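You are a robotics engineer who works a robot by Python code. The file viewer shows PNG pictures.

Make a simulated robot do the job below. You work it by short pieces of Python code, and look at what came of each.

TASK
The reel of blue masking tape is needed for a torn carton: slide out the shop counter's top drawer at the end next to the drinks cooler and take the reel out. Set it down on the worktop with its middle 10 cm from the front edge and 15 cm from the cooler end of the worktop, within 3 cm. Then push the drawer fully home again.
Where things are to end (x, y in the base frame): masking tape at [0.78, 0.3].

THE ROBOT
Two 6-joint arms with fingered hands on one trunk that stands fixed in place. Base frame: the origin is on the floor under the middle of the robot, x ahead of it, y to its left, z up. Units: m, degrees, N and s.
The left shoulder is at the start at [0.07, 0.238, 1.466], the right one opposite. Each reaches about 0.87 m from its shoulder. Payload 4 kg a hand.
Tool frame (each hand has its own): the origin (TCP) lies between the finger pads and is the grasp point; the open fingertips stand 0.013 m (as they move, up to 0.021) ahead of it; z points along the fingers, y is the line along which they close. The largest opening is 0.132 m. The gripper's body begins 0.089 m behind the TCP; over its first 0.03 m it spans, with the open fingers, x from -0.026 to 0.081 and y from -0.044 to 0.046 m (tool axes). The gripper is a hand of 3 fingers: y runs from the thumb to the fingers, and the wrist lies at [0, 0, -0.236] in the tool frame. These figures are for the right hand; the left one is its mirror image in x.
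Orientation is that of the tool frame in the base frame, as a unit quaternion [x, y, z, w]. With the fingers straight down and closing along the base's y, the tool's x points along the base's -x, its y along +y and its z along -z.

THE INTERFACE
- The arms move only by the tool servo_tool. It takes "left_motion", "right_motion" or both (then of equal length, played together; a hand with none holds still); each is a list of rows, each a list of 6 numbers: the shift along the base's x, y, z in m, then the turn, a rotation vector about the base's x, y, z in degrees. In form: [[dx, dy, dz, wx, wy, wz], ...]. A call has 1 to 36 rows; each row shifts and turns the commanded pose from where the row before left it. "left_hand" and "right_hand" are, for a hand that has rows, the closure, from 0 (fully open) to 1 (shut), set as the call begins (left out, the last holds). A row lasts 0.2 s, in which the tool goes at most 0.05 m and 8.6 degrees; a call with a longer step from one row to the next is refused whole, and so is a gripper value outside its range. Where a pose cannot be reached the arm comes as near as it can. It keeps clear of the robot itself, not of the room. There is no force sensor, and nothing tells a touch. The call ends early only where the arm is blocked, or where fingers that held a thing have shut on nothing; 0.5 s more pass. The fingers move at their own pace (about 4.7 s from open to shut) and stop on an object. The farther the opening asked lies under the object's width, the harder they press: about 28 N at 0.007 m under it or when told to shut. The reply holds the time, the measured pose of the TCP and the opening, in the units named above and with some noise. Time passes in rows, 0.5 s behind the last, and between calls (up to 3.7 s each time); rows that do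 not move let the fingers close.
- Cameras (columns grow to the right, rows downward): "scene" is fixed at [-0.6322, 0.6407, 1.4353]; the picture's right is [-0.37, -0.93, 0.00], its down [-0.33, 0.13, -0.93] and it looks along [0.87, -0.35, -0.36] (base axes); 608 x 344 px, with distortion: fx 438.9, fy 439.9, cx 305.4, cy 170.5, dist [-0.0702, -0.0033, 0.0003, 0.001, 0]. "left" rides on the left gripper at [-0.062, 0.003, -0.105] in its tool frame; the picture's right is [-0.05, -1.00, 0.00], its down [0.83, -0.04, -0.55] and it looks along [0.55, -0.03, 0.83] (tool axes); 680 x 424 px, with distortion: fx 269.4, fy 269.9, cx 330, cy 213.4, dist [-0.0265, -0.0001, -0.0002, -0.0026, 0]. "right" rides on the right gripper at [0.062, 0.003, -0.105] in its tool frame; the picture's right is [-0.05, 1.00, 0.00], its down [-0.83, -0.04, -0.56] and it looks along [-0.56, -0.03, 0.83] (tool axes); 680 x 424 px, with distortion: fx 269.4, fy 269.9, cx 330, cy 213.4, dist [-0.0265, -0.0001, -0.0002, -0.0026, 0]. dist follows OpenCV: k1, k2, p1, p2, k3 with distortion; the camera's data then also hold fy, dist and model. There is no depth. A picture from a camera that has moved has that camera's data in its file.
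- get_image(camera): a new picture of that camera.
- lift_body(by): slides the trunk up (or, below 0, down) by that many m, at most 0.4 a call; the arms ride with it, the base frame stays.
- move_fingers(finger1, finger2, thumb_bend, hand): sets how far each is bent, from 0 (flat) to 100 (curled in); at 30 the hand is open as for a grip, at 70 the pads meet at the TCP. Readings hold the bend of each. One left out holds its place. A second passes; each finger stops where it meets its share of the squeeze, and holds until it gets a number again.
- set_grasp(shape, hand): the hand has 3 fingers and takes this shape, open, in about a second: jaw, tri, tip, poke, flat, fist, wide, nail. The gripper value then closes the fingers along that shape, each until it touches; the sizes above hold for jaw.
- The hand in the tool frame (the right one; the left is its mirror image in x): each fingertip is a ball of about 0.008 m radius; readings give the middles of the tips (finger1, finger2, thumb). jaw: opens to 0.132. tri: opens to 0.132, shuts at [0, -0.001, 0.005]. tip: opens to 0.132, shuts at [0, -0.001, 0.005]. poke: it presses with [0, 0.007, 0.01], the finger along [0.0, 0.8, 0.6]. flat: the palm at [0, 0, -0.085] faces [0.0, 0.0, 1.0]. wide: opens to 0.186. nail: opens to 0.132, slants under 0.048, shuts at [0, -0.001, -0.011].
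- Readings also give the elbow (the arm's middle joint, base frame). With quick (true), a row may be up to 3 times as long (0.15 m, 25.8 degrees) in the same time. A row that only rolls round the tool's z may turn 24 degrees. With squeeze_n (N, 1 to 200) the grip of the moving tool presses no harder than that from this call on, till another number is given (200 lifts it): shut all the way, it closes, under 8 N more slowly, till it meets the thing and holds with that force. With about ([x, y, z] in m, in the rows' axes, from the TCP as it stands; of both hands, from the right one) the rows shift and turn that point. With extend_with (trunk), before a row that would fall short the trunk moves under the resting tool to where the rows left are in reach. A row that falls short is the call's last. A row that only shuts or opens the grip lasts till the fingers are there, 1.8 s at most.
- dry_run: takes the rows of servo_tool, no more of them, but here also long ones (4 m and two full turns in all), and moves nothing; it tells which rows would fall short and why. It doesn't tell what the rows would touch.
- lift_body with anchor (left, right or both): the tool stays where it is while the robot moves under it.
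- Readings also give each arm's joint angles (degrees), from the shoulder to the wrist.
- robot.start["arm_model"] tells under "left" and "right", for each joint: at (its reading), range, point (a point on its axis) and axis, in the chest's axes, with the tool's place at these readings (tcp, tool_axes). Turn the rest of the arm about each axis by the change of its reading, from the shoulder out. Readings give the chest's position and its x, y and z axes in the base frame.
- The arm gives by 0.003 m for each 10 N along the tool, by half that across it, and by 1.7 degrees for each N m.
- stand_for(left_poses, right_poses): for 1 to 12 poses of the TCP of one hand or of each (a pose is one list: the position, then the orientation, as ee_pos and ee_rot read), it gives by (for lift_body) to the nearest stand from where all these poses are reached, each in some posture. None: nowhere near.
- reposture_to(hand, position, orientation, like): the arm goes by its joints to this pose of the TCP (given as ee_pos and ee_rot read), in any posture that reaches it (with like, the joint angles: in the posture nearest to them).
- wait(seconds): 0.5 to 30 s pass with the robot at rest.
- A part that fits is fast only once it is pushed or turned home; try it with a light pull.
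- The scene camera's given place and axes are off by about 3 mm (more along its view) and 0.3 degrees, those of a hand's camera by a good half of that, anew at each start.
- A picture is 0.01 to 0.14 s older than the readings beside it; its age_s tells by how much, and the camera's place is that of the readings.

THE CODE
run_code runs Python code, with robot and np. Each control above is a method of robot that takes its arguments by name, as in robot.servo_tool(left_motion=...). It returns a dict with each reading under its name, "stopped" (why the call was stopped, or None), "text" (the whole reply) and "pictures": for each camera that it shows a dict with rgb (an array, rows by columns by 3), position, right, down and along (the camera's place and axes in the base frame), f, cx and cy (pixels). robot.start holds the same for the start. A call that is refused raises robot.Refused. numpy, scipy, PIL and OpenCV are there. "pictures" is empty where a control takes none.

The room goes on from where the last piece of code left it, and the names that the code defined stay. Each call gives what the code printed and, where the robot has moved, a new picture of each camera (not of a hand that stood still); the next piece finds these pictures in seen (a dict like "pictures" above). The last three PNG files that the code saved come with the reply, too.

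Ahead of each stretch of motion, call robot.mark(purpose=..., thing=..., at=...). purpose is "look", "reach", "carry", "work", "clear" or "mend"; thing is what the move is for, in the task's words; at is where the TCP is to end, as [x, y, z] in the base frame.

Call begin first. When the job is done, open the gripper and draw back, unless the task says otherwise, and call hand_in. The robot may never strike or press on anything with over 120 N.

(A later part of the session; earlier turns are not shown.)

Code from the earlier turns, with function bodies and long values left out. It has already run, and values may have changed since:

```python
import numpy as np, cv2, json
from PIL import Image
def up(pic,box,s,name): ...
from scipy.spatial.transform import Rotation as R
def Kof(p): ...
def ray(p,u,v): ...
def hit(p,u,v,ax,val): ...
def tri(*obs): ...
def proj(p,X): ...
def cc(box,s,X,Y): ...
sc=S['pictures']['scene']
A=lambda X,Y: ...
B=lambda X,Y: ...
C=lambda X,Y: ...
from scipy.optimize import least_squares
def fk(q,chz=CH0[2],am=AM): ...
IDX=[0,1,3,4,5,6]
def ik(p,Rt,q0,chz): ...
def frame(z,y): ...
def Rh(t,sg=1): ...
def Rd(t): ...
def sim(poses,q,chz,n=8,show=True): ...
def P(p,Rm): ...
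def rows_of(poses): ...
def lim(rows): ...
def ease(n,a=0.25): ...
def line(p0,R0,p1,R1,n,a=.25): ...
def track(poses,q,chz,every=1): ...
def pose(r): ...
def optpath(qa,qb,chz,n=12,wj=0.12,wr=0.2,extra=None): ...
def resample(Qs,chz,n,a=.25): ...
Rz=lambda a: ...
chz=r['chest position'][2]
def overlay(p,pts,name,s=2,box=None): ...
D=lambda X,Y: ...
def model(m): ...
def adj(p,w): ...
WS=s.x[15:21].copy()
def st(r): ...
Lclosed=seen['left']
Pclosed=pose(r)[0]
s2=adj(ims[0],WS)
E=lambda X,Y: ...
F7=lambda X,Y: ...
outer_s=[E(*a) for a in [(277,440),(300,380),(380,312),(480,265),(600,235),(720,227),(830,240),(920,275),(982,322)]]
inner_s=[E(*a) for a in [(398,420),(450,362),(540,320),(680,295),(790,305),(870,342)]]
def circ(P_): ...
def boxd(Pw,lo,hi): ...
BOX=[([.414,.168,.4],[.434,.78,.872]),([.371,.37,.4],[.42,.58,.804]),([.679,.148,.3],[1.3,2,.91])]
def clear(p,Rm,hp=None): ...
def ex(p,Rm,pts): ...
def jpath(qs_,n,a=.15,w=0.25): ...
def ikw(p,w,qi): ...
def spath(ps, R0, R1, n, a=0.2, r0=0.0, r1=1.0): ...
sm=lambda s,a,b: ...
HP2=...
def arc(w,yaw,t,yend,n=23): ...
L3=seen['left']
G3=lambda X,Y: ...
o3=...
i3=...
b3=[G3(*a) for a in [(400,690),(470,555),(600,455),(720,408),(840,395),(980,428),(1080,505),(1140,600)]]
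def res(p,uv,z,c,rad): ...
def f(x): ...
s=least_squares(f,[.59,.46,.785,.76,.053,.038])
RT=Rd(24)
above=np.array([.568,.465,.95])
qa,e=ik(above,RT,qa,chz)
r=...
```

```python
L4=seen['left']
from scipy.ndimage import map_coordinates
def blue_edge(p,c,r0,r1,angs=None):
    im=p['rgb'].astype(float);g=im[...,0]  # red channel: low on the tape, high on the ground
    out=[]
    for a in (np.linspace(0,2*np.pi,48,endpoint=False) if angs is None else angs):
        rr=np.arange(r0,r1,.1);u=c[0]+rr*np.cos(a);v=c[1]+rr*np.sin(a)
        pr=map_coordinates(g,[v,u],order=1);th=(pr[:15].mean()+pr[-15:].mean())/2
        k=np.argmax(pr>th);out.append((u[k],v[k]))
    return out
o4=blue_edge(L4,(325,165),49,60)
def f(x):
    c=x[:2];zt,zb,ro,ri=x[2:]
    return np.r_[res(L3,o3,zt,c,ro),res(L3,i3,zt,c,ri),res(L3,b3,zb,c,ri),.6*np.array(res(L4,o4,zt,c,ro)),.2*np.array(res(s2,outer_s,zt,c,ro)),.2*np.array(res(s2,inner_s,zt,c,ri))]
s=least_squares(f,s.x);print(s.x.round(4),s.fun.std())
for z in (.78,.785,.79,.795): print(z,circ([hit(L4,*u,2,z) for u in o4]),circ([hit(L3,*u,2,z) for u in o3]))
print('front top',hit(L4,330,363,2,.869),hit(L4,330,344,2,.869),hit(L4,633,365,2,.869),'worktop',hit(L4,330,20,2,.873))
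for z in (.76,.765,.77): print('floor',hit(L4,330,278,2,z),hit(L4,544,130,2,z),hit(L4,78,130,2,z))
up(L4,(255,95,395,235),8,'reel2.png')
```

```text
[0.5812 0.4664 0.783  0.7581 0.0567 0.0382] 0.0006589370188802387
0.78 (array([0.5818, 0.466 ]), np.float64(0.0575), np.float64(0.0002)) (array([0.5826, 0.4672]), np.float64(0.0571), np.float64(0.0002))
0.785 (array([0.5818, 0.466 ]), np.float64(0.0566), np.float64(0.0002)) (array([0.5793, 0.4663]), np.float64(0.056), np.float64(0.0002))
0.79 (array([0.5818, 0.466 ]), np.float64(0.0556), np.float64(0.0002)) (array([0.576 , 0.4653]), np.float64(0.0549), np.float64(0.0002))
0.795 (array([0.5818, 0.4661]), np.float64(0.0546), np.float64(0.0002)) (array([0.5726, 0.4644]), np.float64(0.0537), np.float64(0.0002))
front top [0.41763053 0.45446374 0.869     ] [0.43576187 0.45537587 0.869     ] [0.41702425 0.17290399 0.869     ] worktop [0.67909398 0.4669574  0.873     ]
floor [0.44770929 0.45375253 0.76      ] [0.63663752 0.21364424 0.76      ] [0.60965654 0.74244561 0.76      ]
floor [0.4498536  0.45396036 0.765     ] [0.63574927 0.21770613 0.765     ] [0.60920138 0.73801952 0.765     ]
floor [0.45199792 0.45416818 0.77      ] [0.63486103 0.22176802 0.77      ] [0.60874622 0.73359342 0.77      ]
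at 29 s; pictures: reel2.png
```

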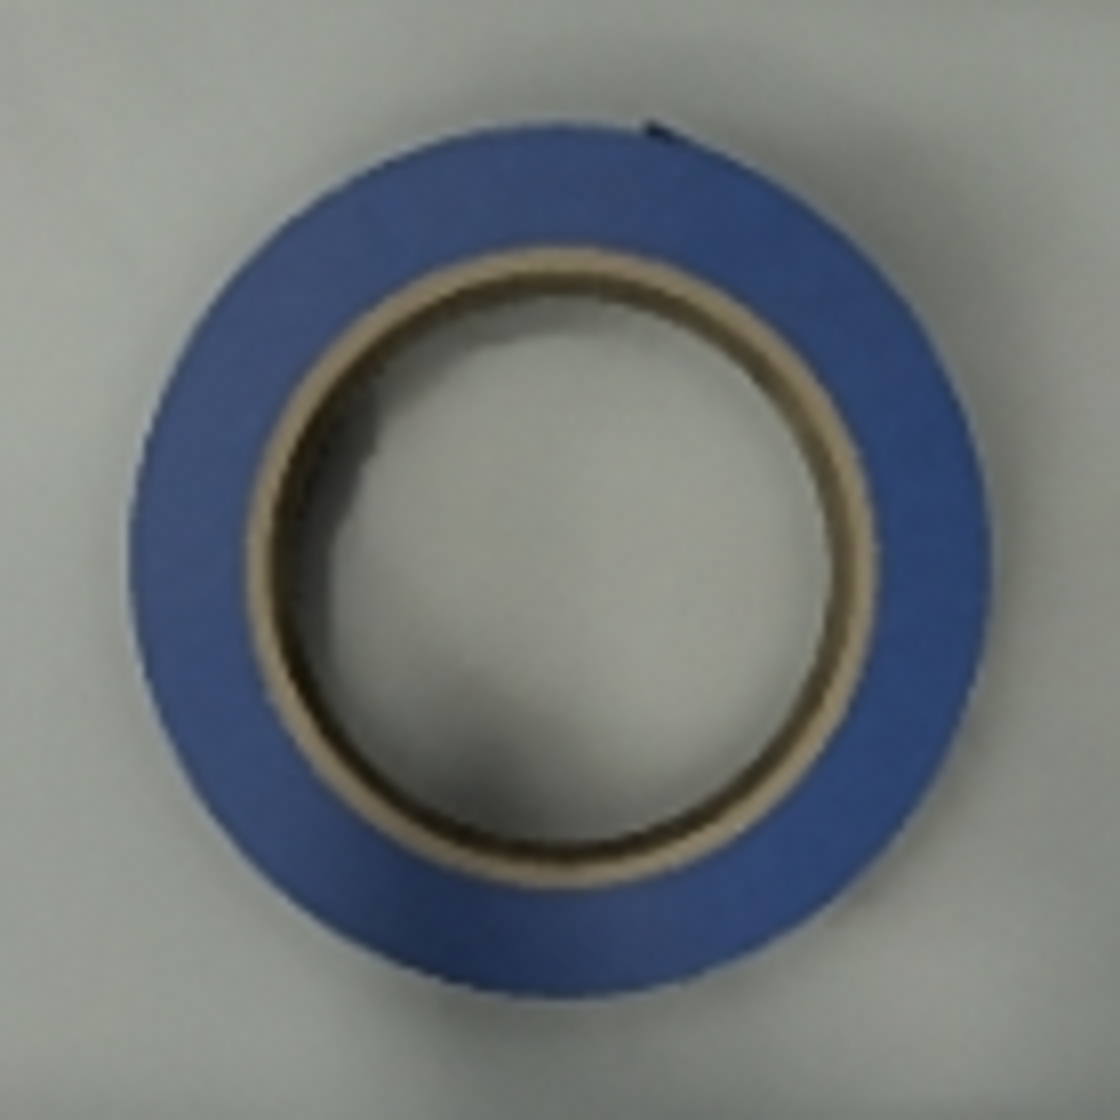

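```python
cmd=above.copy()
tg=np.array([.5795,.466,.783])
rows=rows_of(spath([cmd,[.5795,.466,.88],tg],RT,RT,14,.35));print(lim(rows))
print(robot.dry_run(left_motion=rows+[[0,0,.18,0,0,0],[.198,-.167,0,0,0,0],[0,0,-.035,0,0,0]])['text'])
r=robot.servo_tool(left_motion=rows,left_hand=0.0);st(r);cmd=tg
```

```text
(14, np.float64(0.0184), np.float64(0.0))
every row is in reach
left fingertips at the last pose, as now bent (base frame): [[0.791, 0.353, 0.928], [0.769, 0.353, 0.919], [0.779, 0.244, 0.924]]
{'stopped': None, 'clock': 32.3, 'left_ee_pos': [0.5792, 0.4658, 0.7826], 'left_ee_rot': [0.001, 0.978, 0.0, 0.208], 'left_grip_width': 0.1321, 'left_bend': [30.0, 30.0, 30.0], 'left_fingertips': [[-0.0119, 0.0739, 0.0054], [0.0118, 0.0746, 0.0049], [0.0004, -0.0758, 0.0038]], 'left_joint angles': [15.0, 34.2, 0.0, 80.1, 35.5, -72.7, 84.1], 'chest position': [0.0034, 0.0011, 1.2364]}
at 32 s; pictures: scene, left
```

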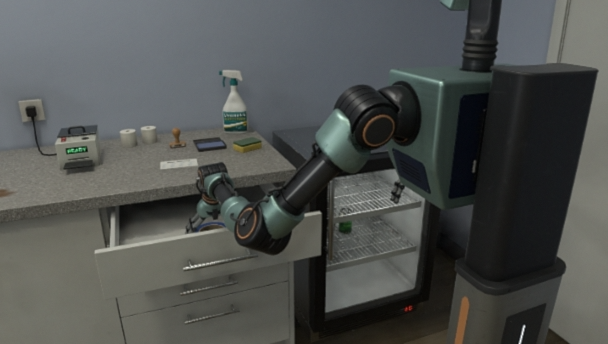

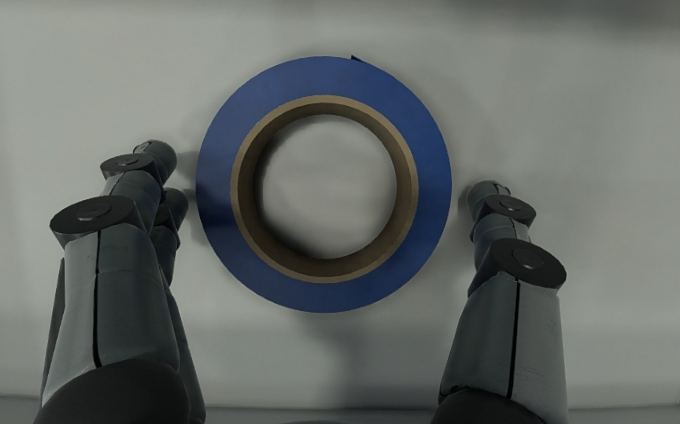

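```python
L5=seen['left']
angs=np.radians([a for a in range(0,360,6) if not(150<a<205 or 275<a<292)])
o5=blue_edge(L5,(324,184),122,134,angs)
for z in (.78,.782,.784,.786): print(z,circ([hit(L5,*u,2,z) for u in o5]),circ([hit(L4,*u,2,z) for u in o4]))
it=[(237.5,190),(412,190),(324,102.5),(324,277.5)];ib=[(253,186),(397.5,186),(325,114),(325,258.5)]
print(circ([hit(L5,*u,2,.783) for u in it]));
for z in (.757,.759,.761):print(z,circ([hit(L5,*u,2,z) for u in ib]))
p,Rm=pose(r);tips=p+np.array(r['left_fingertips'])@Rm.T;print(tips)
th=np.linspace(0,2*np.pi,24,endpoint=False)
overlay(L5,list(tips)+[[.5815+rad*np.cos(a),.466+rad*np.sin(a),z] for a in th for rad,z in((.0567,.783),(.0382,.783),(.0382,.759))],'reel3.png',3,(90,30,570,340))
```

```text
0.78 (array([0.5807, 0.4665]), np.float64(0.0597), np.float64(0.0001)) (array([0.5818, 0.466 ]), np.float64(0.0575), np.float64(0.0002))
0.782 (array([0.5809, 0.4665]), np.float64(0.0587), np.float64(0.0001)) (array([0.5818, 0.466 ]), np.float64(0.0571), np.float64(0.0002))
0.784 (array([0.5811, 0.4665]), np.float64(0.0578), np.float64(0.0001)) (array([0.5818, 0.466 ]), np.float64(0.0567), np.float64(0.0002))
0.786 (array([0.5813, 0.4665]), np.float64(0.0568), np.float64(0.0001)) (array([0.5818, 0.466 ]), np.float64(0.0564), np.float64(0.0002))
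(array([0.5807, 0.4662]), np.float64(0.0396), np.float64(0.0001))
0.757 (array([0.581 , 0.4659]), np.float64(0.0396), np.float64(0.0001))
0.759 (array([0.5811, 0.4659]), np.float64(0.039), np.float64(0.0001))
0.761 (array([0.5813, 0.4659]), np.float64(0.0385), np.float64(0.0001))
[[0.59241215 0.53967432 0.78254083]
 [0.57056132 0.5404209  0.77335312]
 [0.58023273 0.38999935 0.77893457]]
at 32 s; pictures: reel3.png
```

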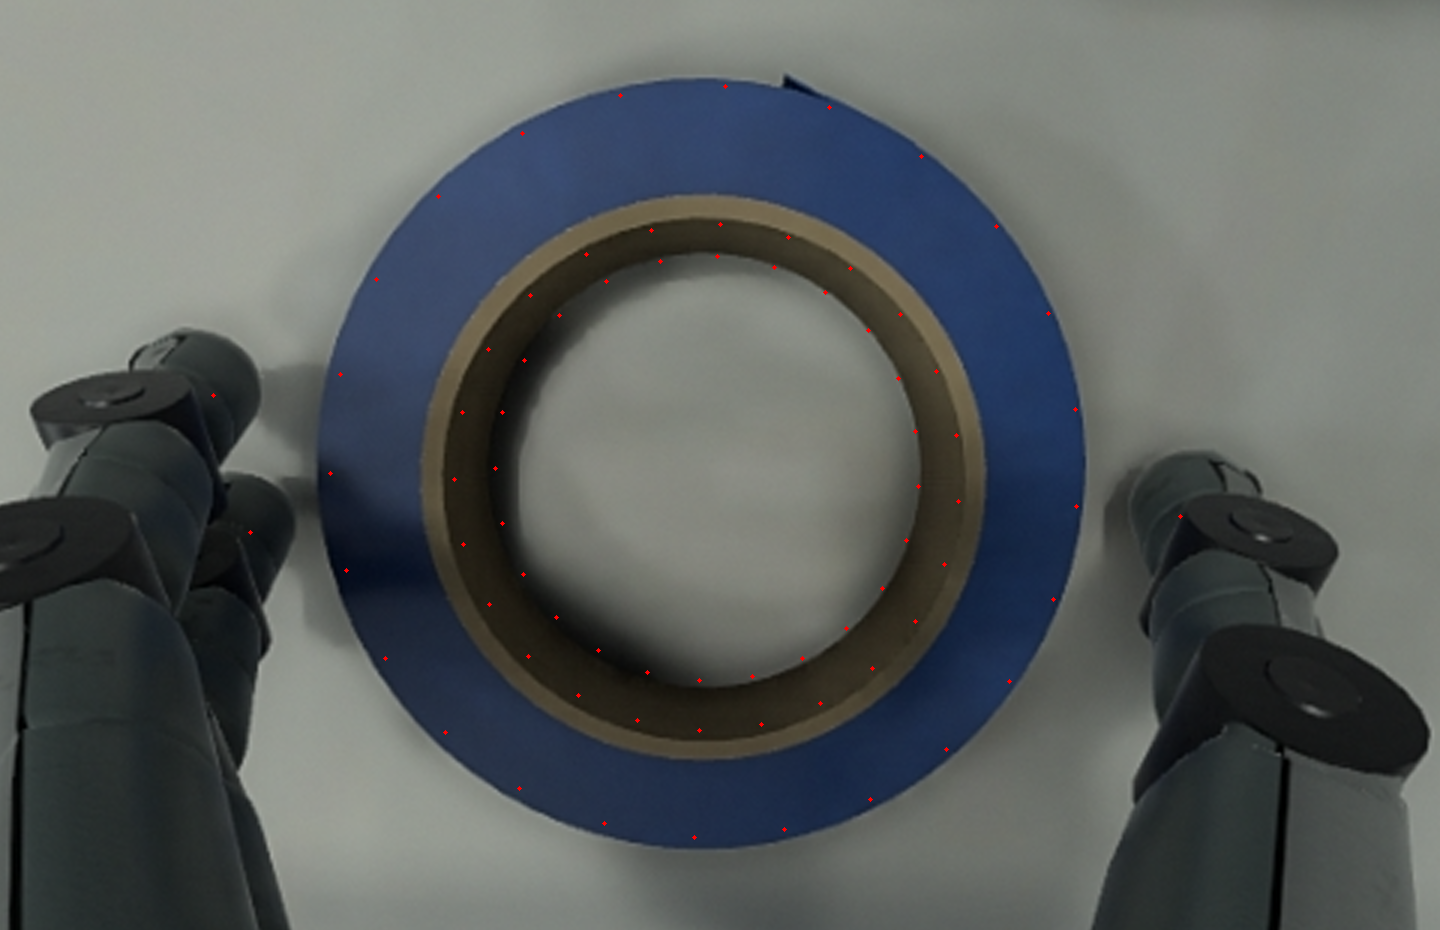

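```python
r=robot.servo_tool(left_motion=[[0]*6],left_hand=1.0,squeeze_n=15);st(r)
p,Rm=pose(r);print(p+np.array(r['left_fingertips'])@Rm.T)
```

```text
{'stopped': None, 'clock': 34.4, 'left_ee_pos': [0.579, 0.466, 0.7822], 'left_ee_rot': [0.001, 0.978, 0.0, 0.208], 'left_grip_width': 0.1033, 'left_bend': [39.0, 39.0, 39.0], 'left_fingertips': [[-0.0126, 0.0591, 0.0058], [0.0118, 0.0581, 0.0063], [-0.0003, -0.0602, 0.0051]], 'left_joint angles': [15.0, 34.2, 0.0, 80.1, 35.5, -72.7, 84.1], 'chest position': [0.0035, 0.0011, 1.2364]}
[[0.59298539 0.52507282 0.78205415]
 [0.57089877 0.52412035 0.77166743]
 [0.5812317  0.40579741 0.77763844]]
at 34 s; pictures: scene, left
```

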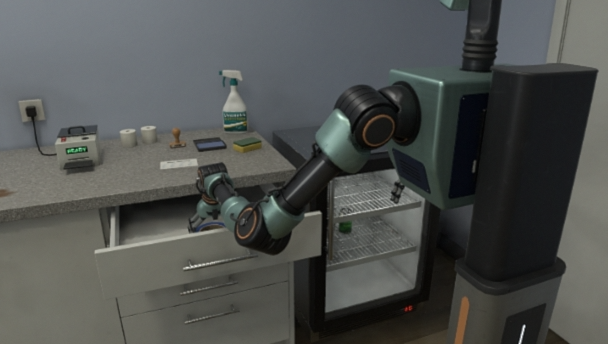

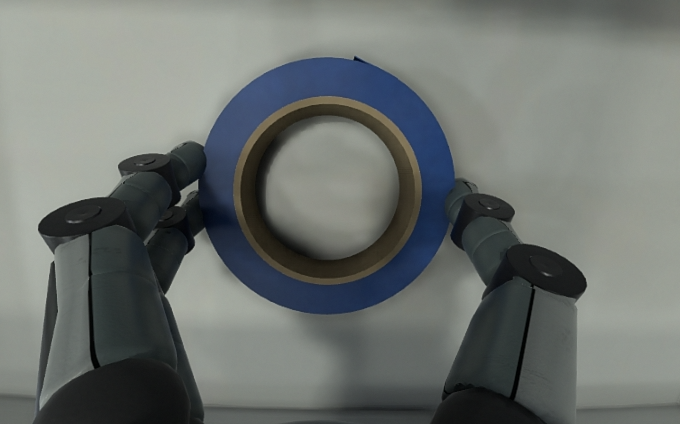

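```python
L6=seen['left']
tg=np.array([.7775,.300,.940])
pth=spath([cmd,cmd+[0,0,.12],[.565,.46,.99],[.60,.42,1.0],[.76,.31,1.0],[.7775,.300,.985],tg],RT,RT,26,.25)
RP=np.array([[.002+.057*np.cos(a),.057*np.sin(a),-.02] for a in th])
print([round(float(boxd(p_+RP,*BOX[2]).min()),3) for p_,_ in pth]);print([round(float(clear(*a).min()),3) for a in pth])
track(pth,np.array(r['left_joint angles']),chz,3)
rows=rows_of(pth);print(lim(rows));d=robot.dry_run(left_motion=rows+[[0,0,-.012,0,0,0]]);print(d['text'])
assert 'every row is in reach' in d['text'] and min(boxd(p_+RP,*BOX[2]).min() for p_,_ in pth[:20])>.025
robot.mark(purpose='carry',thing='reel of blue masking tape',at=[.7775,.300,.930])
r=robot.servo_tool(left_motion=rows);st(r);cmd=tg
```

```text
[0.04, 0.041, 0.041, 0.041, 0.041, 0.041, 0.041, 0.041, 0.041, 0.038, 0.033, 0.031, 0.036, 0.044, 0.051, 0.055, 0.058, 0.059, 0.058, 0.056, 0.052, 0.045, 0.036, 0.025, 0.017, 0.012, 0.01]
[0.06, 0.06, 0.06, 0.06, 0.062, 0.068, 0.077, 0.077, 0.076, 0.074, 0.071, 0.07, 0.068, 0.066, 0.065, 0.062, 0.059, 0.058, 0.058, 0.056, 0.051, 0.045, 0.035, 0.025, 0.017, 0.011, 0.01]
0 [0.58  0.466 0.783] z [ 0.41  0.   -0.91] [ 16.  34.  79.  35. -73.  84.] 0.0 elbow [0.17 0.42 0.99]
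3 [0.579 0.466 0.798] z [ 0.41  0.   -0.91] [ 16.  35.  81.  36. -75.  85.] 0.0 elbow [0.17 0.42 0.99]
6 [0.579 0.465 0.845] z [ 0.41  0.   -0.91] [ 17.  38.  87.  38. -80.  88.] 0.0 elbow [0.17 0.44 1.01]
9 [0.582 0.456 0.911] z [ 0.41  0.   -0.91] [ 21.  40.  93.  40. -90.  92.] 0.0 elbow [0.19 0.45 1.02]
12 [0.609 0.428 0.964] z [ 0.41  0.   -0.91] [ 32.  34.  92.  34. -99.  91.] 0.0 elbow [0.24 0.42 1.03]
15 [0.657 0.387 0.985] z [ 0.41  0.   -0.91] [  42.   23.   83.   22. -102.   87.] 0.0 elbow [0.29 0.36 1.04]
18 [0.71  0.347 0.988] z [ 0.41  0.   -0.91] [ 51.  14.  70.  12. -97.  85.] 0.0 elbow [0.33 0.31 1.07]
21 [0.761 0.311 0.975] z [ 0.41  0.   -0.91] [ 60.   8.  50.   6. -87.  85.] 0.0 elbow [0.36 0.28 1.11]
24 [0.777 0.3   0.947] z [ 0.41  0.   -0.91] [ 63.   6.  39.   5. -79.  85.] 0.0 elbow [0.37 0.27 1.12]
26 [0.778 0.3   0.94 ] z [ 0.41  0.   -0.91] [ 63.   6.  38.   5. -78.  85.] 0.0 elbow [0.37 0.27 1.12]
(26, np.float64(0.0224), np.float64(0.0))
every row is in reach
left fingertips at the last pose, as now bent (base frame): [[0.791, 0.359, 0.927], [0.769, 0.358, 0.918], [0.78, 0.239, 0.923]]
{'stopped': None, 'clock': 40.7, 'left_ee_pos': [0.779, 0.3006, 0.94], 'left_ee_rot': [0.001, 0.978, 0.0, 0.208], 'left_grip_width': 0.1033, 'left_bend': [39.0, 39.0, 39.0], 'left_fingertips': [[-0.0126, 0.0591, 0.0058], [0.0118, 0.0581, 0.0063], [-0.0003, -0.0602, 0.0051]], 'left_joint angles': [62.1, 6.2, 0.0, 41.5, 5.0, -79.5, 85.2], 'chest position': [0.0049, 0.0005, 1.2359]}
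at 41 s; pictures: scene, left
```

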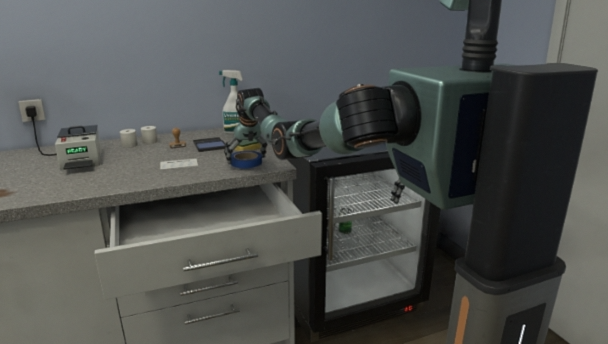

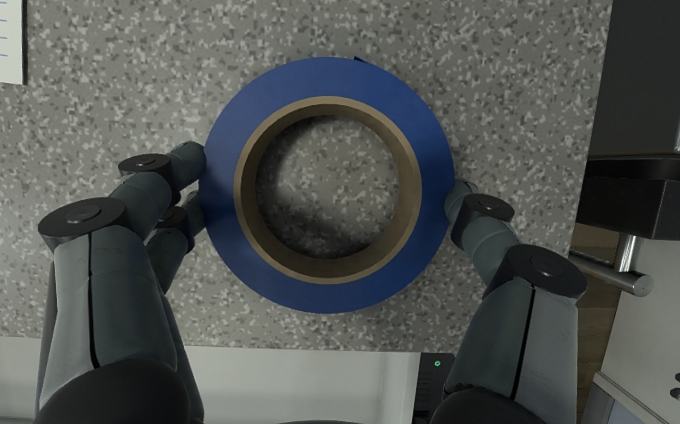

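```python
L7=seen['left']
for z in (.908,.9105,.913):
    print(z,'front',hit(L7,300,348.5,2,z).round(4),hit(L7,20,336.5,2,z).round(4),'end',hit(L7,598,90,2,z).round(4),hit(L7,572,240,2,z).round(4),'paper',hit(L7,22.5,84,2,z).round(4))
print(tri((adj(sc,WS),*B(709,333)),(L7,22.5,84),(L3,302,175)))
o7=blue_edge(L7,(327,185),122,134,np.radians([a for a in range(30,335,6) if not(150<a<205 or 275<a<292)]))
print(circ([hit(L7,*u,2,.945) for u in o7]))
```

```text
0.908 front [0.6765 0.3129 0.908 ] [0.6763 0.4919 0.908 ] end [0.8423 0.1476 0.908 ] [0.7542 0.1467 0.908 ] paper [0.8287 0.4678 0.908 ]
0.9105 front [0.6783 0.3127 0.9105] [0.6782 0.4888 0.9105] end [0.8415 0.1502 0.9105] [0.7548 0.1492 0.9105] paper [0.8281 0.4652 0.9105]
0.913 front [0.6802 0.3125 0.913 ] [0.68   0.4857 0.913 ] end [0.8406 0.1527 0.913 ] [0.7554 0.1517 0.913 ] paper [0.8274 0.4625 0.913 ]
(array([0.8257, 0.4571, 0.9152]), [0.0021, 0.0022, 0.0008])
(array([0.7791, 0.3   ]), np.float64(0.0563), np.float64(0.0002))
at 41 s; pictures: none, as the robot has not moved
```

```python
r=robot.servo_tool(left_motion=[[0,0,-.004,0,0,0],[0,0,-.004,0,0,0],[0,0,-.002,0,0,0]]);st(r);cmd=cmd+[0,0,-.010]
L8=r['pictures'].get('left')
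robot.mark(purpose='clear',thing='reel of blue masking tape',at=[.76,.30,.98])
r=robot.servo_tool(left_motion=[[0]*6],left_hand=0.0);st(r)
```

```text
{'stopped': None, 'clock': 41.4, 'left_ee_pos': [0.7779, 0.3007, 0.9328], 'left_ee_rot': [0.002, 0.978, -0.001, 0.209], 'left_grip_width': 0.1032, 'left_bend': [39.0, 39.0, 39.0], 'left_fingertips': [[-0.0126, 0.0591, 0.0058], [0.0121, 0.0582, 0.0045], [0.0007, -0.0607, 0.0044]], 'left_joint angles': [61.5, 6.2, 0.0, 41.0, 5.1, -78.3, 85.1], 'chest position': [0.0044, 0.0004, 1.236]}
{'stopped': None, 'clock': 42.6, 'left_ee_pos': [0.7781, 0.3003, 0.9301], 'left_ee_rot': [0.001, 0.978, 0.001, 0.208], 'left_grip_width': 0.132, 'left_bend': [30.0, 30.0, 30.0], 'left_fingertips': [[-0.0123, 0.0743, 0.0055], [0.0114, 0.0742, 0.005], [0.0004, -0.0752, 0.0042]], 'left_joint angles': [61.7, 6.2, 0.0, 40.4, 5.0, -78.0, 85.1], 'chest position': [0.0047, 0.0004, 1.2359]}
at 43 s; pictures: scene, left
```

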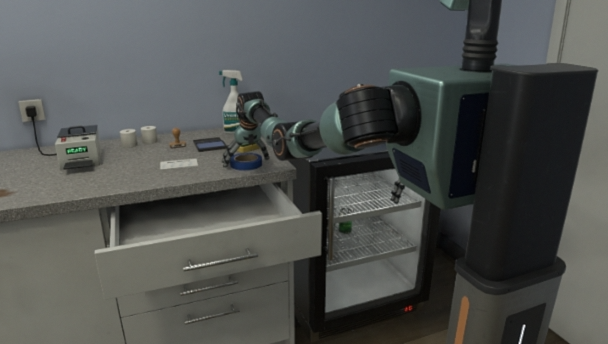

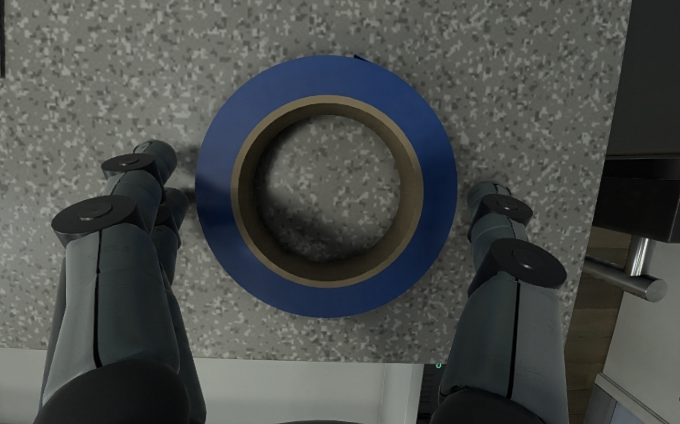

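```python
BOX[0]=([.415,.168,.4],[.436,.78,.871])
up1=cmd+[-.012,0,.045]
def back_path(yaw,beta,yp,n=24):
    pp=np.array([.335,yp,.802])
    pos=spath([up1,[.66,.30,1.0],[.45,.31,.96],[.33,.34,.95],[.325,yp-.02,.89],pp],RT,RT,n,.2)
    return [(p_,Rz(yaw*sm(s,.1,.8))@Rd(24+(90-beta-24)*sm(s,.0,.75))) for (p_,_),s in zip(pos,ease(n,.2))]
for yaw,beta,yp in [(15,32,.42),(20,30,.43)]:
    pb=back_path(yaw,beta,yp);print('---',yaw,beta,yp)
    q=track(pb,np.array(r['left_joint angles']),chz,2)
    print([round(float(clear(*a,HP2).min()),3) for a in pb])
    RPu=pb[-1][1];pu=line(pb[-1][0],RPu,[.663,yp,.802],RPu,20);track(pu,q,chz,3)
    print('worktop clearance at home',boxd(pu[-1][0]+np.r_[HP2,[[-.081,.025,-.089],[-.081,-.025,-.089]]]@RPu.T,[.679,.148,.872],[1.3,2,.912]).min())
    rows=[[*(up1-cmd),0,0,0]]+rows_of(pb)+[[.033,0,0,0,0,0]]*10;print(lim(rows_of(pb)));print(robot.dry_run(left_motion=rows)['text'])
```

```text
--- 15 32 0.42
0 [0.766 0.3   0.975] z [ 0.41  0.   -0.91] [ 61.   6.  48.   5. -86.  86.] 0.0 elbow [0.36 0.27 1.11]
2 [0.754 0.3   0.977] z [ 0.41  0.   -0.91] [ 58.   7.  55.   6. -89.  86.] 0.0 elbow [0.36 0.28 1.1 ]
4 [0.718 0.301 0.981] z [ 0.43  0.   -0.9 ] [ 50.   8.  71.   7. -96.  87.] 0.0 elbow [0.33 0.28 1.06]
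6 [0.662 0.303 0.982] z [ 0.49  0.01 -0.87] [  38.   11.   92.   11. -101.   91.] 0.0 elbow [0.29 0.3  1.01]
8 [0.604 0.307 0.978] z [ 0.58  0.03 -0.81] [  24.   15.  111.   14. -100.   98.] 0.0 elbow [0.22 0.32 0.97]
10 [0.547 0.313 0.972] z [ 0.67  0.07 -0.74] [  9.  22. 127.  15. -93. 107.] 0.0 elbow [0.15 0.36 0.95]
12 [0.49  0.322 0.962] z [ 0.75  0.12 -0.65] [ -8.  33. 139.  11. -81. 122.] 0.0 elbow [0.06 0.41 0.97]
14 [0.435 0.334 0.949] z [ 0.8   0.17 -0.58] [-28.  46. 144.  -1. -66. 143.] 0.0132 elbow [-0.01  0.47  1.03]
16 [0.385 0.352 0.928] z [ 0.82  0.21 -0.53] [-49.  58. 144. -27. -57. 172.] 0.0218 elbow [-0.04  0.51  1.1 ]
18 [0.346 0.378 0.895] z [ 0.82  0.22 -0.53] [-57.  51. 144. -35. -58. 172.] 0.0173 elbow [-0.08  0.49  1.1 ]
20 [0.333 0.405 0.848] z [ 0.82  0.22 -0.53] [-57.  46. 136. -38. -50. 172.] 0.0237 elbow [-0.1   0.47  1.09]
22 [0.334 0.417 0.814] z [ 0.82  0.22 -0.53] [-54.  43. 129. -38. -44. 172.] 0.0221 elbow [-0.1   0.46  1.08]
24 [0.335 0.42  0.802] z [ 0.82  0.22 -0.53] [-54.  42. 127. -38. -41. 172.] 0.0207 elbow [-0.1   0.45  1.07]
[0.043, 0.043, 0.045, 0.047, 0.049, 0.05, 0.053, 0.066, 0.08, 0.099, 0.121, 0.101, 0.08, 0.063, 0.053, 0.044, 0.038, 0.041, 0.046, 0.048, 0.031, 0.02, 0.012, 0.006, 0.005]
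0 [0.335 0.42  0.802] z [ 0.82  0.22 -0.53] [-54.  42. 127. -38. -41. 172.] 0.0207 elbow [-0.1   0.45  1.07]
3 [0.355 0.42  0.802] z [ 0.82  0.22 -0.53] [-51.  44. 125. -36. -40. 172.] 0.0141 elbow [-0.09  0.46  1.07]
6 [0.412 0.42  0.802] z [ 0.82  0.22 -0.53] [-42.  44. 120. -26. -36. 165.] 0.0 elbow [-0.06  0.46  1.05]
9 [0.477 0.42  0.802] z [ 0.82  0.22 -0.53] [-27.  36. 114. -11. -36. 143.] 0.0 elbow [-0.02  0.43  0.99]
12 [0.543 0.42  0.802] z [ 0.82  0.22 -0.53] [-13.  28. 104.  -3. -38. 127.] 0.0 elbow [0.03 0.39 0.96]
15 [0.608 0.42  0.802] z [ 0.82  0.22 -0.53] [ -0.  23.  93.   0. -38. 117.] 0.0 elbow [0.1  0.36 0.94]
18 [0.654 0.42  0.802] z [ 0.82  0.22 -0.53] [  9.  19.  83.   1. -36. 112.] 0.0 elbow [0.15 0.35 0.94]
20 [0.663 0.42  0.802] z [ 0.82  0.22 -0.53] [ 10.  19.  81.   1. -36. 111.] 0.0 elbow [0.15 0.34 0.95]
worktop clearance at home 0.04138931393512803
(24, np.float64(0.029), np.float64(3.87))
left hand would fall short: row 15, 16, 17, 18 (row 15: joint 3 at its end (1 is at the shoulder); short by 0.031 m and 3.0 degrees; another posture of the arm reaches the last pose; with extend_with the robot looks for a place from which the rows are in reach)
left fingertips at the last pose, as now bent (base frame): [[0.657, 0.494, 0.809], [0.644, 0.491, 0.789], [0.688, 0.348, 0.8]]
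--- 20 30 0.43
0 [0.766 0.3   0.975] z [ 0.41  0.   -0.91] [ 61.   6.  48.   5. -86.  86.] 0.0 elbow [0.36 0.27 1.11]
2 [0.754 0.3   0.977] z [ 0.41  0.   -0.91] [ 58.   7.  55.   6. -89.  86.] 0.0 elbow [0.36 0.28 1.1 ]
4 [0.717 0.301 0.981] z [ 0.43  0.   -0.9 ] [ 50.   8.  71.   7. -96.  87.] 0.0 elbow [0.33 0.28 1.06]
6 [0.661 0.303 0.982] z [ 0.49  0.01 -0.87] [  37.   11.   93.   11. -101.   91.] 0.0 elbow [0.28 0.3  1.01]
8 [0.603 0.307 0.978] z [ 0.59  0.04 -0.81] [ 24.  15. 112.  13. -99.  98.] 0.0 elbow [0.22 0.32 0.97]
10 [0.545 0.314 0.971] z [ 0.68  0.09 -0.73] [  8.  21. 128.  12. -92. 108.] 0.0 elbow [0.14 0.35 0.95]
12 [0.489 0.323 0.962] z [ 0.76  0.16 -0.63] [ -9.  28. 140.   5. -82. 120.] 0.0 elbow [0.06 0.39 0.95]
14 [0.434 0.336 0.948] z [ 0.8   0.23 -0.55] [-27.  32. 144.  -8. -68. 134.] 0.0131 elbow [-0.03  0.41  0.98]
16 [0.383 0.357 0.927] z [ 0.82  0.28 -0.5 ] [-46.  41. 144. -28. -56. 159.] 0.0191 elbow [-0.08  0.45  1.05]
18 [0.346 0.385 0.894] z [ 0.81  0.3  -0.5 ] [-56.  47. 144. -36. -59. 172.] 0.0109 elbow [-0.09  0.47  1.09]
20 [0.333 0.414 0.848] z [ 0.81  0.3  -0.5 ] [-55.  41. 135. -40. -51. 172.] 0.021 elbow [-0.11  0.45  1.08]
22 [0.334 0.427 0.814] z [ 0.81  0.3  -0.5 ] [-53.  39. 129. -40. -46. 172.] 0.0217 elbow [-0.11  0.44  1.06]
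24 [0.335 0.43  0.802] z [ 0.81  0.3  -0.5 ] [-52.  38. 126. -41. -44. 172.] 0.021 elbow [-0.11  0.44  1.06]
[0.043, 0.043, 0.045, 0.047, 0.049, 0.05, 0.054, 0.067, 0.081, 0.1, 0.121, 0.099, 0.078, 0.062, 0.053, 0.044, 0.036, 0.039, 0.044, 0.045, 0.029, 0.017, 0.011, 0.004, 0.003]
0 [0.335 0.43  0.802] z [ 0.81  0.3  -0.5 ] [-52.  38. 126. -41. -44. 172.] 0.021 elbow [-0.11  0.44  1.06]
3 [0.355 0.43  0.802] z [ 0.81  0.3  -0.5 ] [-49.  39. 125. -38. -42. 172.] 0.0145 elbow [-0.1   0.44  1.05]
6 [0.412 0.43  0.802] z [ 0.81  0.3  -0.5 ] [-40.  39. 120. -31. -39. 167.] 0.0 elbow [-0.07  0.44  1.03]
9 [0.477 0.43  0.802] z [ 0.81  0.3  -0.5 ] [-26.  32. 113. -19. -38. 148.] 0.0 elbow [-0.02  0.41  0.98]
12 [0.543 0.43  0.802] z [ 0.81  0.3  -0.5 ] [-13.  26. 103. -12. -38. 135.] 0.0 elbow [0.04 0.38 0.95]
15 [0.608 0.43  0.802] z [ 0.81  0.3  -0.5 ] [ -0.  21.  92.  -9. -37. 126.] 0.0 elbow [0.1  0.35 0.94]
18 [0.654 0.43  0.802] z [ 0.81  0.3  -0.5 ] [  9.  18.  82.  -9. -36. 121.] 0.0 elbow [0.15 0.34 0.94]
20 [0.663 0.43  0.802] z [ 0.81  0.3  -0.5 ] [ 11.  17.  80.  -9. -35. 121.] 0.0 elbow [0.16 0.33 0.94]
worktop clearance at home 0.042077449201537415
(24, np.float64(0.0292), np.float64(4.3))
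left hand would fall short: row 14, 15, 16, 17, 18 (row 14: joint 3 at its end (1 is at the shoulder); short by 0.004 m and 0.0 degrees; another posture of the arm reaches the last pose; with extend_with the robot looks for a place from which the rows are in reach)
left fingertips at the last pose, as now bent (base frame): [[0.65, 0.503, 0.809], [0.638, 0.499, 0.789], [0.694, 0.361, 0.8]]
at 43 s; pictures: scene
```

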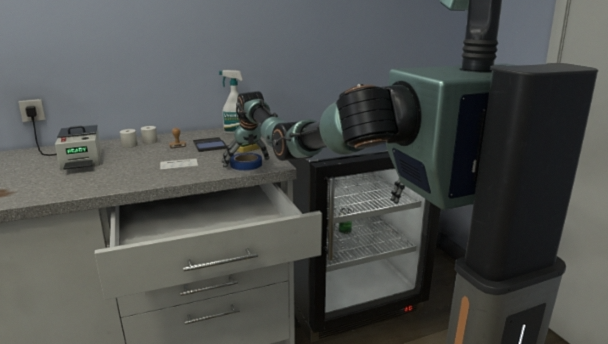

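```python
def back_path(by,yaw,beta,yp,n=24):
    pp=np.array([.335,yp,.800]);u=cmd+[0,0,by]
    pos=spath([u,[.66,.30,u[2]],[.45,.32,.95],[.33,.35,.94],[.325,yp-.015,.885],pp],RT,RT,n,.2)
    return [(p_,Rz(yaw*sm(s,.1,.8))@Rd(24+(90-beta-24)*sm(s,.0,.75))) for (p_,_),s in zip(pos,ease(n,.2))]
def qtrack(poses,q,chz_):
    out=[]
    for p_,R_ in poses:
        q,e=ik(np.array(p_),R_,q,chz_);out.append(np.r_[q[IDX],e*1000])
    return np.array(out)
for by in (.06,.09):
  for yaw,beta,yp in [(5,35,.42),(10,35,.43),(5,40,.42),(10,40,.43),(15,40,.44)]:
    pb=back_path(by,yaw,beta,yp);RPu=pb[-1][1];pu=line(pb[-1][0],RPu,[.663,yp,.80],RPu,16)
    o=qtrack(pb+pu,np.array(r['left_joint angles']),chz+by)
    print(by,yaw,beta,yp,'min',o.min(0).round(),'max',o.max(0).round(),'step',abs(np.diff(o[:,:6],axis=0)).max().round(),'pre',o[24].round())
```

```text
0.06 5 35 0.42 min [-57.   6.  37. -38. -92.  83.   0.] max [ 63.  64. 137.  26. -18. 172.  20.] step 17.0 pre [-51.  44. 114. -38. -22. 172.  13.]
0.06 10 35 0.43 min [-56.   6.  37. -37. -92.  85.   0.] max [ 63.  56. 138.  15. -23. 172.  19.] step 15.0 pre [-50.  42. 114. -37. -26. 172.  13.]
0.06 5 40 0.42 min [-57.   6.  37. -32. -93.  85.   0.] max [ 63.  70. 138.  24. -23. 172.  18.] step 18.0 pre [-53.  49. 115. -32. -23. 172.   3.]
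0.06 10 40 0.43 min [-56.   6.  37. -30. -93.  85.   0.] max [ 63.  63. 139.  16. -27. 172.  16.] step 18.0 pre [-52.  48. 115. -30. -27. 172.   3.]
0.06 15 40 0.44 min [-55.   6.  37. -29. -93.  85.   0.] max [ 63.  60. 139.  13. -31. 172.  13.] step 14.0 pre [-51.  46. 116. -29. -32. 172.   4.]
0.09 5 35 0.42 min [-55.   6.  37. -42. -91.  76.   0.] max [ 63.  54. 133.  30. -13. 172.  12.] step 15.0 pre [-48.  38. 107. -42. -16. 172.   8.]
0.09 10 35 0.43 min [-54.   6.  37. -41. -91.  85.   0.] max [ 63.  48. 133.  17. -17. 172.  11.] step 12.0 pre [-47.  37. 108. -41. -20. 172.   9.]
0.09 5 40 0.42 min [-56.   6.  37. -33. -92.  80.   0.] max [ 63.  61. 134.  27. -17. 172.   6.] step 14.0 pre [-49.  42. 109. -30. -17. 164.   0.]
0.09 10 40 0.43 min [-55.   6.  37. -32. -92.  85.   0.] max [ 63.  55. 134.  17. -21. 172.   4.] step 12.0 pre [-48.  41. 109. -31. -21. 167.   0.]
0.09 15 40 0.44 min [-54.   6.  37. -31. -92.  85.   0.] max [ 63.  51. 135.  12. -25. 172.   3.] step 11.0 pre [-47.  39. 109. -31. -25. 169.   0.]
at 43 s; pictures: none, as the robot has not moved
```

```python
Rc=R.from_quat([0.535,0.533,0.463,0.464]).as_matrix()
T=dict(Lclosed);T['position']=Rc.T@(Lclosed['position']-Pclosed)
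for k in('right','down','along'):T[k]=Rc.T@Lclosed[k]
print(T['position'])
for n,uv,x in [('mid',(199,199),-.023),('mid outer',(167,207),-.023),('distal',(278,161),-.022),('distal outer',(256,163),-.022),('th mid',(454,241),-.011),('th mid outer',(487,250),-.011),('th distal',(368,197),-.010)]:
    print(n,hit(T,*uv,0,x).round(4))
def back_path(by,yaw,beta,yp,roll,n=24,zp=.80):
    pp=np.array([.335,yp,zp]);u=cmd+[0,0,by]
    pos=spath([u,[.66,.30,u[2]],[.45,.32,.96],[.33,.345,.945],[.322,yp-.015,.885],pp],RT,RT,n,.2)
    return [(p_,Rz(yaw*sm(s,.1,.8))@Rd(24+(90-beta-24)*sm(s,.0,.75))@Rz(roll*sm(s,.1,.95))) for (p_,_),s in zip(pos,ease(n,.2))]
for by in (.07,.09):
  for yaw,beta,yp,roll in [(0,38,.42,90),(5,38,.42,90),(8,36,.43,90),(12,36,.44,90),(15,36,.44,25)]:
    pb=back_path(by,yaw,beta,yp,roll);RPu=pb[-1][1];pu=line(pb[-1][0],RPu,[.663,yp,.80],RPu,16)
    o=qtrack(pb+pu,np.array(r['left_joint angles']),chz+by)
    print(by,yaw,beta,yp,roll,'min',o.min(0).round(),'max',o.max(0).round(),'step',abs(np.diff(o[:,:6],axis=0)).max().round(),'pre',o[24].round())
```

```text
[-0.06339996  0.00326875 -0.10389884]
mid [-0.023   0.0382 -0.0387]
mid outer [-0.023   0.0449 -0.0435]
distal [-0.022   0.0212 -0.0071]
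distal outer [-0.022   0.0289 -0.0099]
th mid [-0.011  -0.0389 -0.0379]
th mid outer [-0.011  -0.0479 -0.0417]
th distal [-0.01   -0.0145 -0.0106]
0.07 0 38 0.42 90 min [-66.   6.  37. -51. -92. -20.   0.] max [ 63.  90. 136.  37. -14. 128.   7.] step 26.0 pre [-53.  49. 110. -47. -15.  94.   0.]
0.07 5 38 0.42 90 min [-65.   6.  37. -43. -92.  -7.   0.] max [ 63.  77. 137.  25. -19. 115.   0.] step 14.0 pre [-52.  46. 112. -40. -19.  87.   0.]
0.07 8 36 0.43 90 min [-62.   6.  37. -48. -92.  -2.   0.] max [ 63.  67. 137.  21. -20. 108.   0.] step 13.0 pre [-51.  44. 111. -48. -21.  94.   0.]
0.07 12 36 0.44 90 min [-61.   6.  37. -46. -92.   8.   0.] max [ 63.  61. 138.  14. -23. 103.   0.] step 11.0 pre [-51.  43. 111. -46. -24.  94.   0.]
0.07 15 36 0.44 25 min [-58.   6.  37. -43. -92.  80.   0.] max [ 63.  55. 138.  13. -26. 161.   0.] step 11.0 pre [-50.  41. 112. -43. -26. 156.   0.]
0.09 0 38 0.42 90 min [-63.   6.  37. -47. -92. -26.   0.] max [ 63.  72. 134.  41. -11. 109.   0.] step 18.0 pre [-49.  44. 106. -45. -11.  88.   0.]
0.09 5 38 0.42 90 min [-59.   6.  37. -40. -92. -11.   0.] max [ 63.  60. 135.  28. -15.  97.   0.] step 13.0 pre [-49.  41. 108. -39. -15.  82.   0.]
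0.09 8 36 0.43 90 min [-58.   6.  37. -49. -92.  -5.   0.] max [ 63.  55. 134.  23. -16.  97.   0.] step 13.0 pre [-48.  39. 106. -49. -17.  92.   0.]
0.09 12 36 0.44 90 min [-57.   6.  37. -47. -92.   5.   0.] max [ 63.  51. 135.  14. -20.  95.   0.] step 11.0 pre [-48.  38. 107. -47. -20.  92.   0.]
0.09 15 36 0.44 25 min [-55.   6.  37. -45. -92.  80.   0.] max [ 63.  47. 135.  12. -22. 155.   0.] step 11.0 pre [-47.  36. 107. -45. -23. 154.   0.]
at 43 s; pictures: none, as the robot has not moved
```

```python
by=.08
pb=back_path(by,8,37,.432,90,n=24,zp=.791);RPu=pb[-1][1]
print(RPu.round(2));print([round(float(clear(*a,HP2).min()),3) for a in pb])
HP3=np.array([[sx*.013,sy*y_,z_] for sx in(-1,1) for sy in(-1,1) for y_,z_ in((.008,.005),(.022,-.007),(.04,-.039))])
print([round(float(clear(*a,HP3).min()),3) for a in pb])
rows=rows_of(pb);print(lim(rows))
robot.mark(purpose='clear',thing='reel of blue masking tape',at=[.778,.30,1.01])
r=robot.lift_body(by=by);st(r);chz=r['chest position'][2]
L9=robot.get_image(camera='left')['pictures']['left']
d=robot.dry_run(left_motion=rows+[[.033,0,0,0,0,0]]*10);print(d['text'])
assert 'every row is in reach' in d['text'] and lim(rows)[2]<8.6 and min(clear(*a,HP3).min() for a in pb)>.012
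robot.mark(purpose='reach',thing="top drawer's handle",at=[.358,.432,.791])
r=robot.servo_tool(left_motion=rows,left_hand=1.0,squeeze_n=200);st(r);cmd=pb[-1][0]
```

```text
[[-0.14  0.6   0.79]
 [ 0.99  0.08  0.11]
 [-0.    0.8  -0.6 ]]
[0.078, 0.078, 0.078, 0.077, 0.075, 0.072, 0.069, 0.076, 0.088, 0.104, 0.119, 0.094, 0.068, 0.047, 0.035, 0.03, 0.038, 0.054, 0.049, 0.044, 0.042, 0.029, 0.014, 0.005, 0.002]
[0.08, 0.08, 0.08, 0.079, 0.077, 0.074, 0.072, 0.079, 0.091, 0.107, 0.127, 0.102, 0.08, 0.063, 0.053, 0.045, 0.045, 0.049, 0.053, 0.052, 0.036, 0.024, 0.017, 0.016, 0.015]
(24, np.float64(0.0303), np.float64(8.1))
{'stopped': None, 'clock': 44.1, 'left_ee_pos': [0.7773, 0.3015, 1.0092], 'left_ee_rot': [0.001, 0.978, 0.001, 0.208], 'left_grip_width': 0.132, 'left_bend': [30.0, 30.0, 29.0], 'left_fingertips': [[-0.0123, 0.0743, 0.0055], [0.0121, 0.074, 0.0063], [0.0004, -0.0752, 0.0042]], 'left_joint angles': [61.5, 6.2, 0.0, 40.6, 5.0, -78.1, 85.1], 'chest position': [0.0047, -0.0009, 1.3164]}
every row is in reach
left fingertips at the last pose, as now bent (base frame): [[0.716, 0.428, 0.847], [0.713, 0.451, 0.847], [0.624, 0.427, 0.729]]
{'stopped': None, 'clock': 50.1, 'left_ee_pos': [0.3359, 0.4331, 0.7909], 'left_ee_rot': [0.587, 0.676, 0.335, 0.294], 'left_grip_width': 0.0, 'left_bend': [73.0, 73.0, 73.0], 'left_fingertips': [[-0.0125, 0.0012, 0.0041], [0.0127, 0.0006, 0.0039], [-0.0003, -0.0026, 0.0028]], 'left_joint angles': [-49.0, 41.3, 0.0, 107.2, -45.7, -17.4, 90.7], 'chest position': [0.0022, 0.0006, 1.3173]}
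at 50 s; pictures: scene, right, left
```

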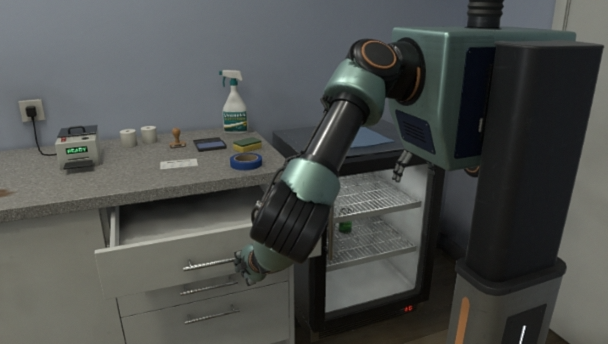

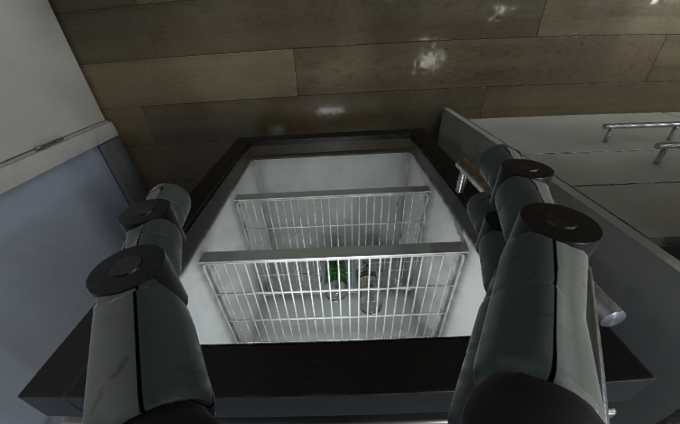

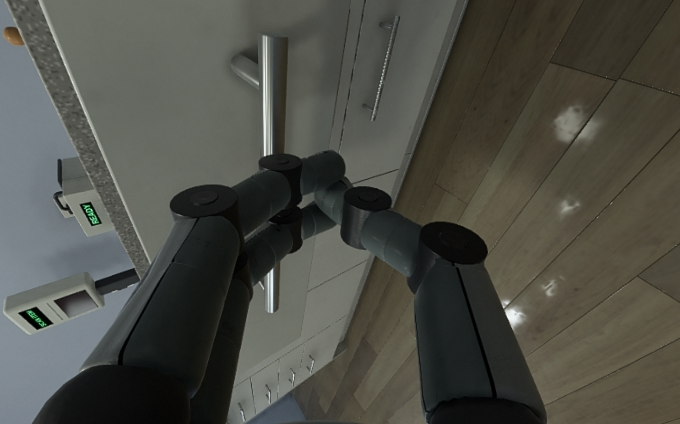

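```python
LA=seen['left']
def f(x): return np.r_[proj(LA,[x[0],x[1]-.1005,x[2]])[0]-(274,38),proj(LA,[x[0],x[1]+.1005,x[2]])[0]-(272,309)]
s=least_squares(f,[.38,.475,.798]);print(s.x.round(4),s.fun.round(1))
p,Rm=pose(r);print(p+np.array(r['left_fingertips']+[[-.012,.021,-.007],[.012,.021,-.007]])@Rm.T)
pu=rows_of(line(cmd,RPu,[.658,cmd[1],cmd[2]],RPu,24,.3));print(lim(pu),np.cumsum(np.array(pu)[:,0]).round(3));print(robot.dry_run(left_motion=pu)['text'])
```

```text
[0.3776 0.4766 0.7983] [-0.4 -0.   0.9 -0. ]
[[0.34158444 0.42126566 0.78943864]
 [0.33758658 0.44615023 0.78897468]
 [0.33660422 0.4328794  0.78713896]
 [0.34455065 0.42227961 0.81192583]
 [0.34123463 0.44604921 0.8118251 ]]
(24, np.float64(0.0192), np.float64(0.0)) [0.001 0.005 0.012 0.021 0.033 0.048 0.065 0.085 0.104 0.123 0.142 0.162
 0.181 0.2   0.219 0.238 0.258 0.275 0.29  0.302 0.311 0.318 0.322 0.323]
every row is in reach
left fingertips at the last pose, as now bent (base frame): [[0.664, 0.421, 0.79], [0.66, 0.445, 0.79], [0.658, 0.432, 0.788]]
at 50 s; pictures: scene
```

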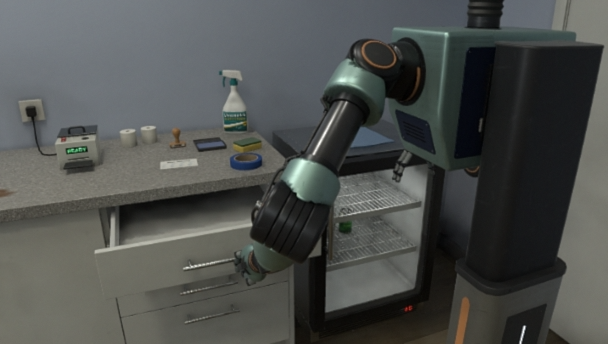

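```python
tg=np.array([.660,cmd[1],cmd[2]])
robot.mark(purpose='work',thing='top drawer',at=tg.tolist())
r=robot.servo_tool(left_motion=rows_of(line(cmd,RPu,tg,RPu,24,.3)));st(r);cmd=tg
LB=robot.get_image(camera='left')['pictures']['left']
pts=[[.680,y,.798] for y in np.linspace(.375,.576,11)]+[[.7165,y,.7267] for y in np.linspace(.2,.78,20)]+[[.680,y,.6533] for y in np.linspace(.375,.576,11)]
overlay(LB,pts,'home1.png',3)
```

```text
{'stopped': None, 'clock': 55.4, 'left_ee_pos': [0.6607, 0.4322, 0.7921], 'left_ee_rot': [0.587, 0.676, 0.335, 0.294], 'left_grip_width': 0.0, 'left_bend': [74.0, 74.0, 71.0], 'left_fingertips': [[-0.0123, 0.0, 0.0027], [0.0124, -0.0007, 0.0032], [-0.0002, -0.003, 0.0003]], 'left_joint angles': [14.7, 19.8, 0.0, 60.9, 23.6, -24.2, -4.6], 'chest position': [0.0034, 0.0004, 1.3164]}
at 55 s; pictures: scene, left
```

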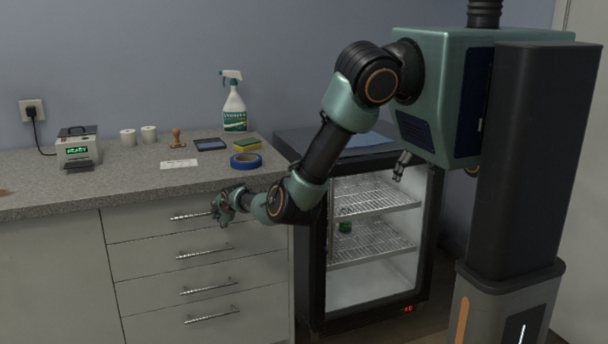

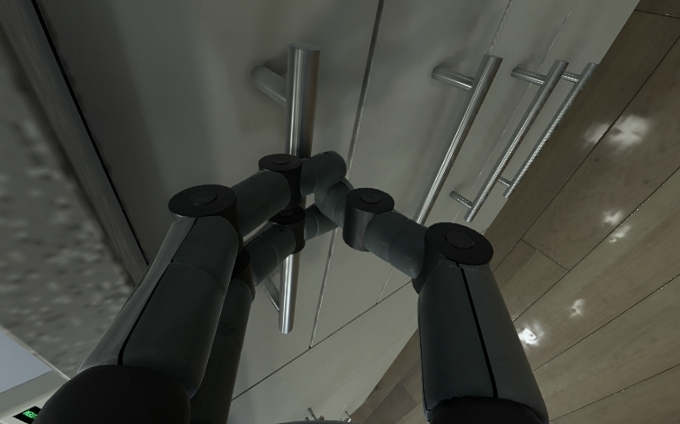

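```python
up(LB,(230,270,410,410),8,'flush1.png')
def f(x): return np.r_[proj(LB,[x[0],x[1]-.1005,x[2]])[0]-(305,47),proj(LB,[x[0],x[1]+.1005,x[2]])[0]-(286,330)]
s=least_squares(f,[.68,.475,.798]);print(s.x.round(4),s.fun.round(1))
print('h2 end',hit(LB,492,57,2,.6535))
now=np.mean([robot.get_image(camera='scene')['pictures']['scene']['rgb'] for _ in range(4)],0).astype(np.uint8)
both=np.concatenate([sc['rgb'][185:265,90:230],now[185:265,90:230]],0)
Image.fromarray(both).resize((140*8,160*8),Image.BICUBIC).save('flush2.png')
```

```text
[0.6786 0.4761 0.7989] [ 0.1  0.  -0.2 -0. ]
h2 end [0.6814616  0.37660123 0.6535    ]
at 55 s; pictures: flush1.png, flush2.png
```

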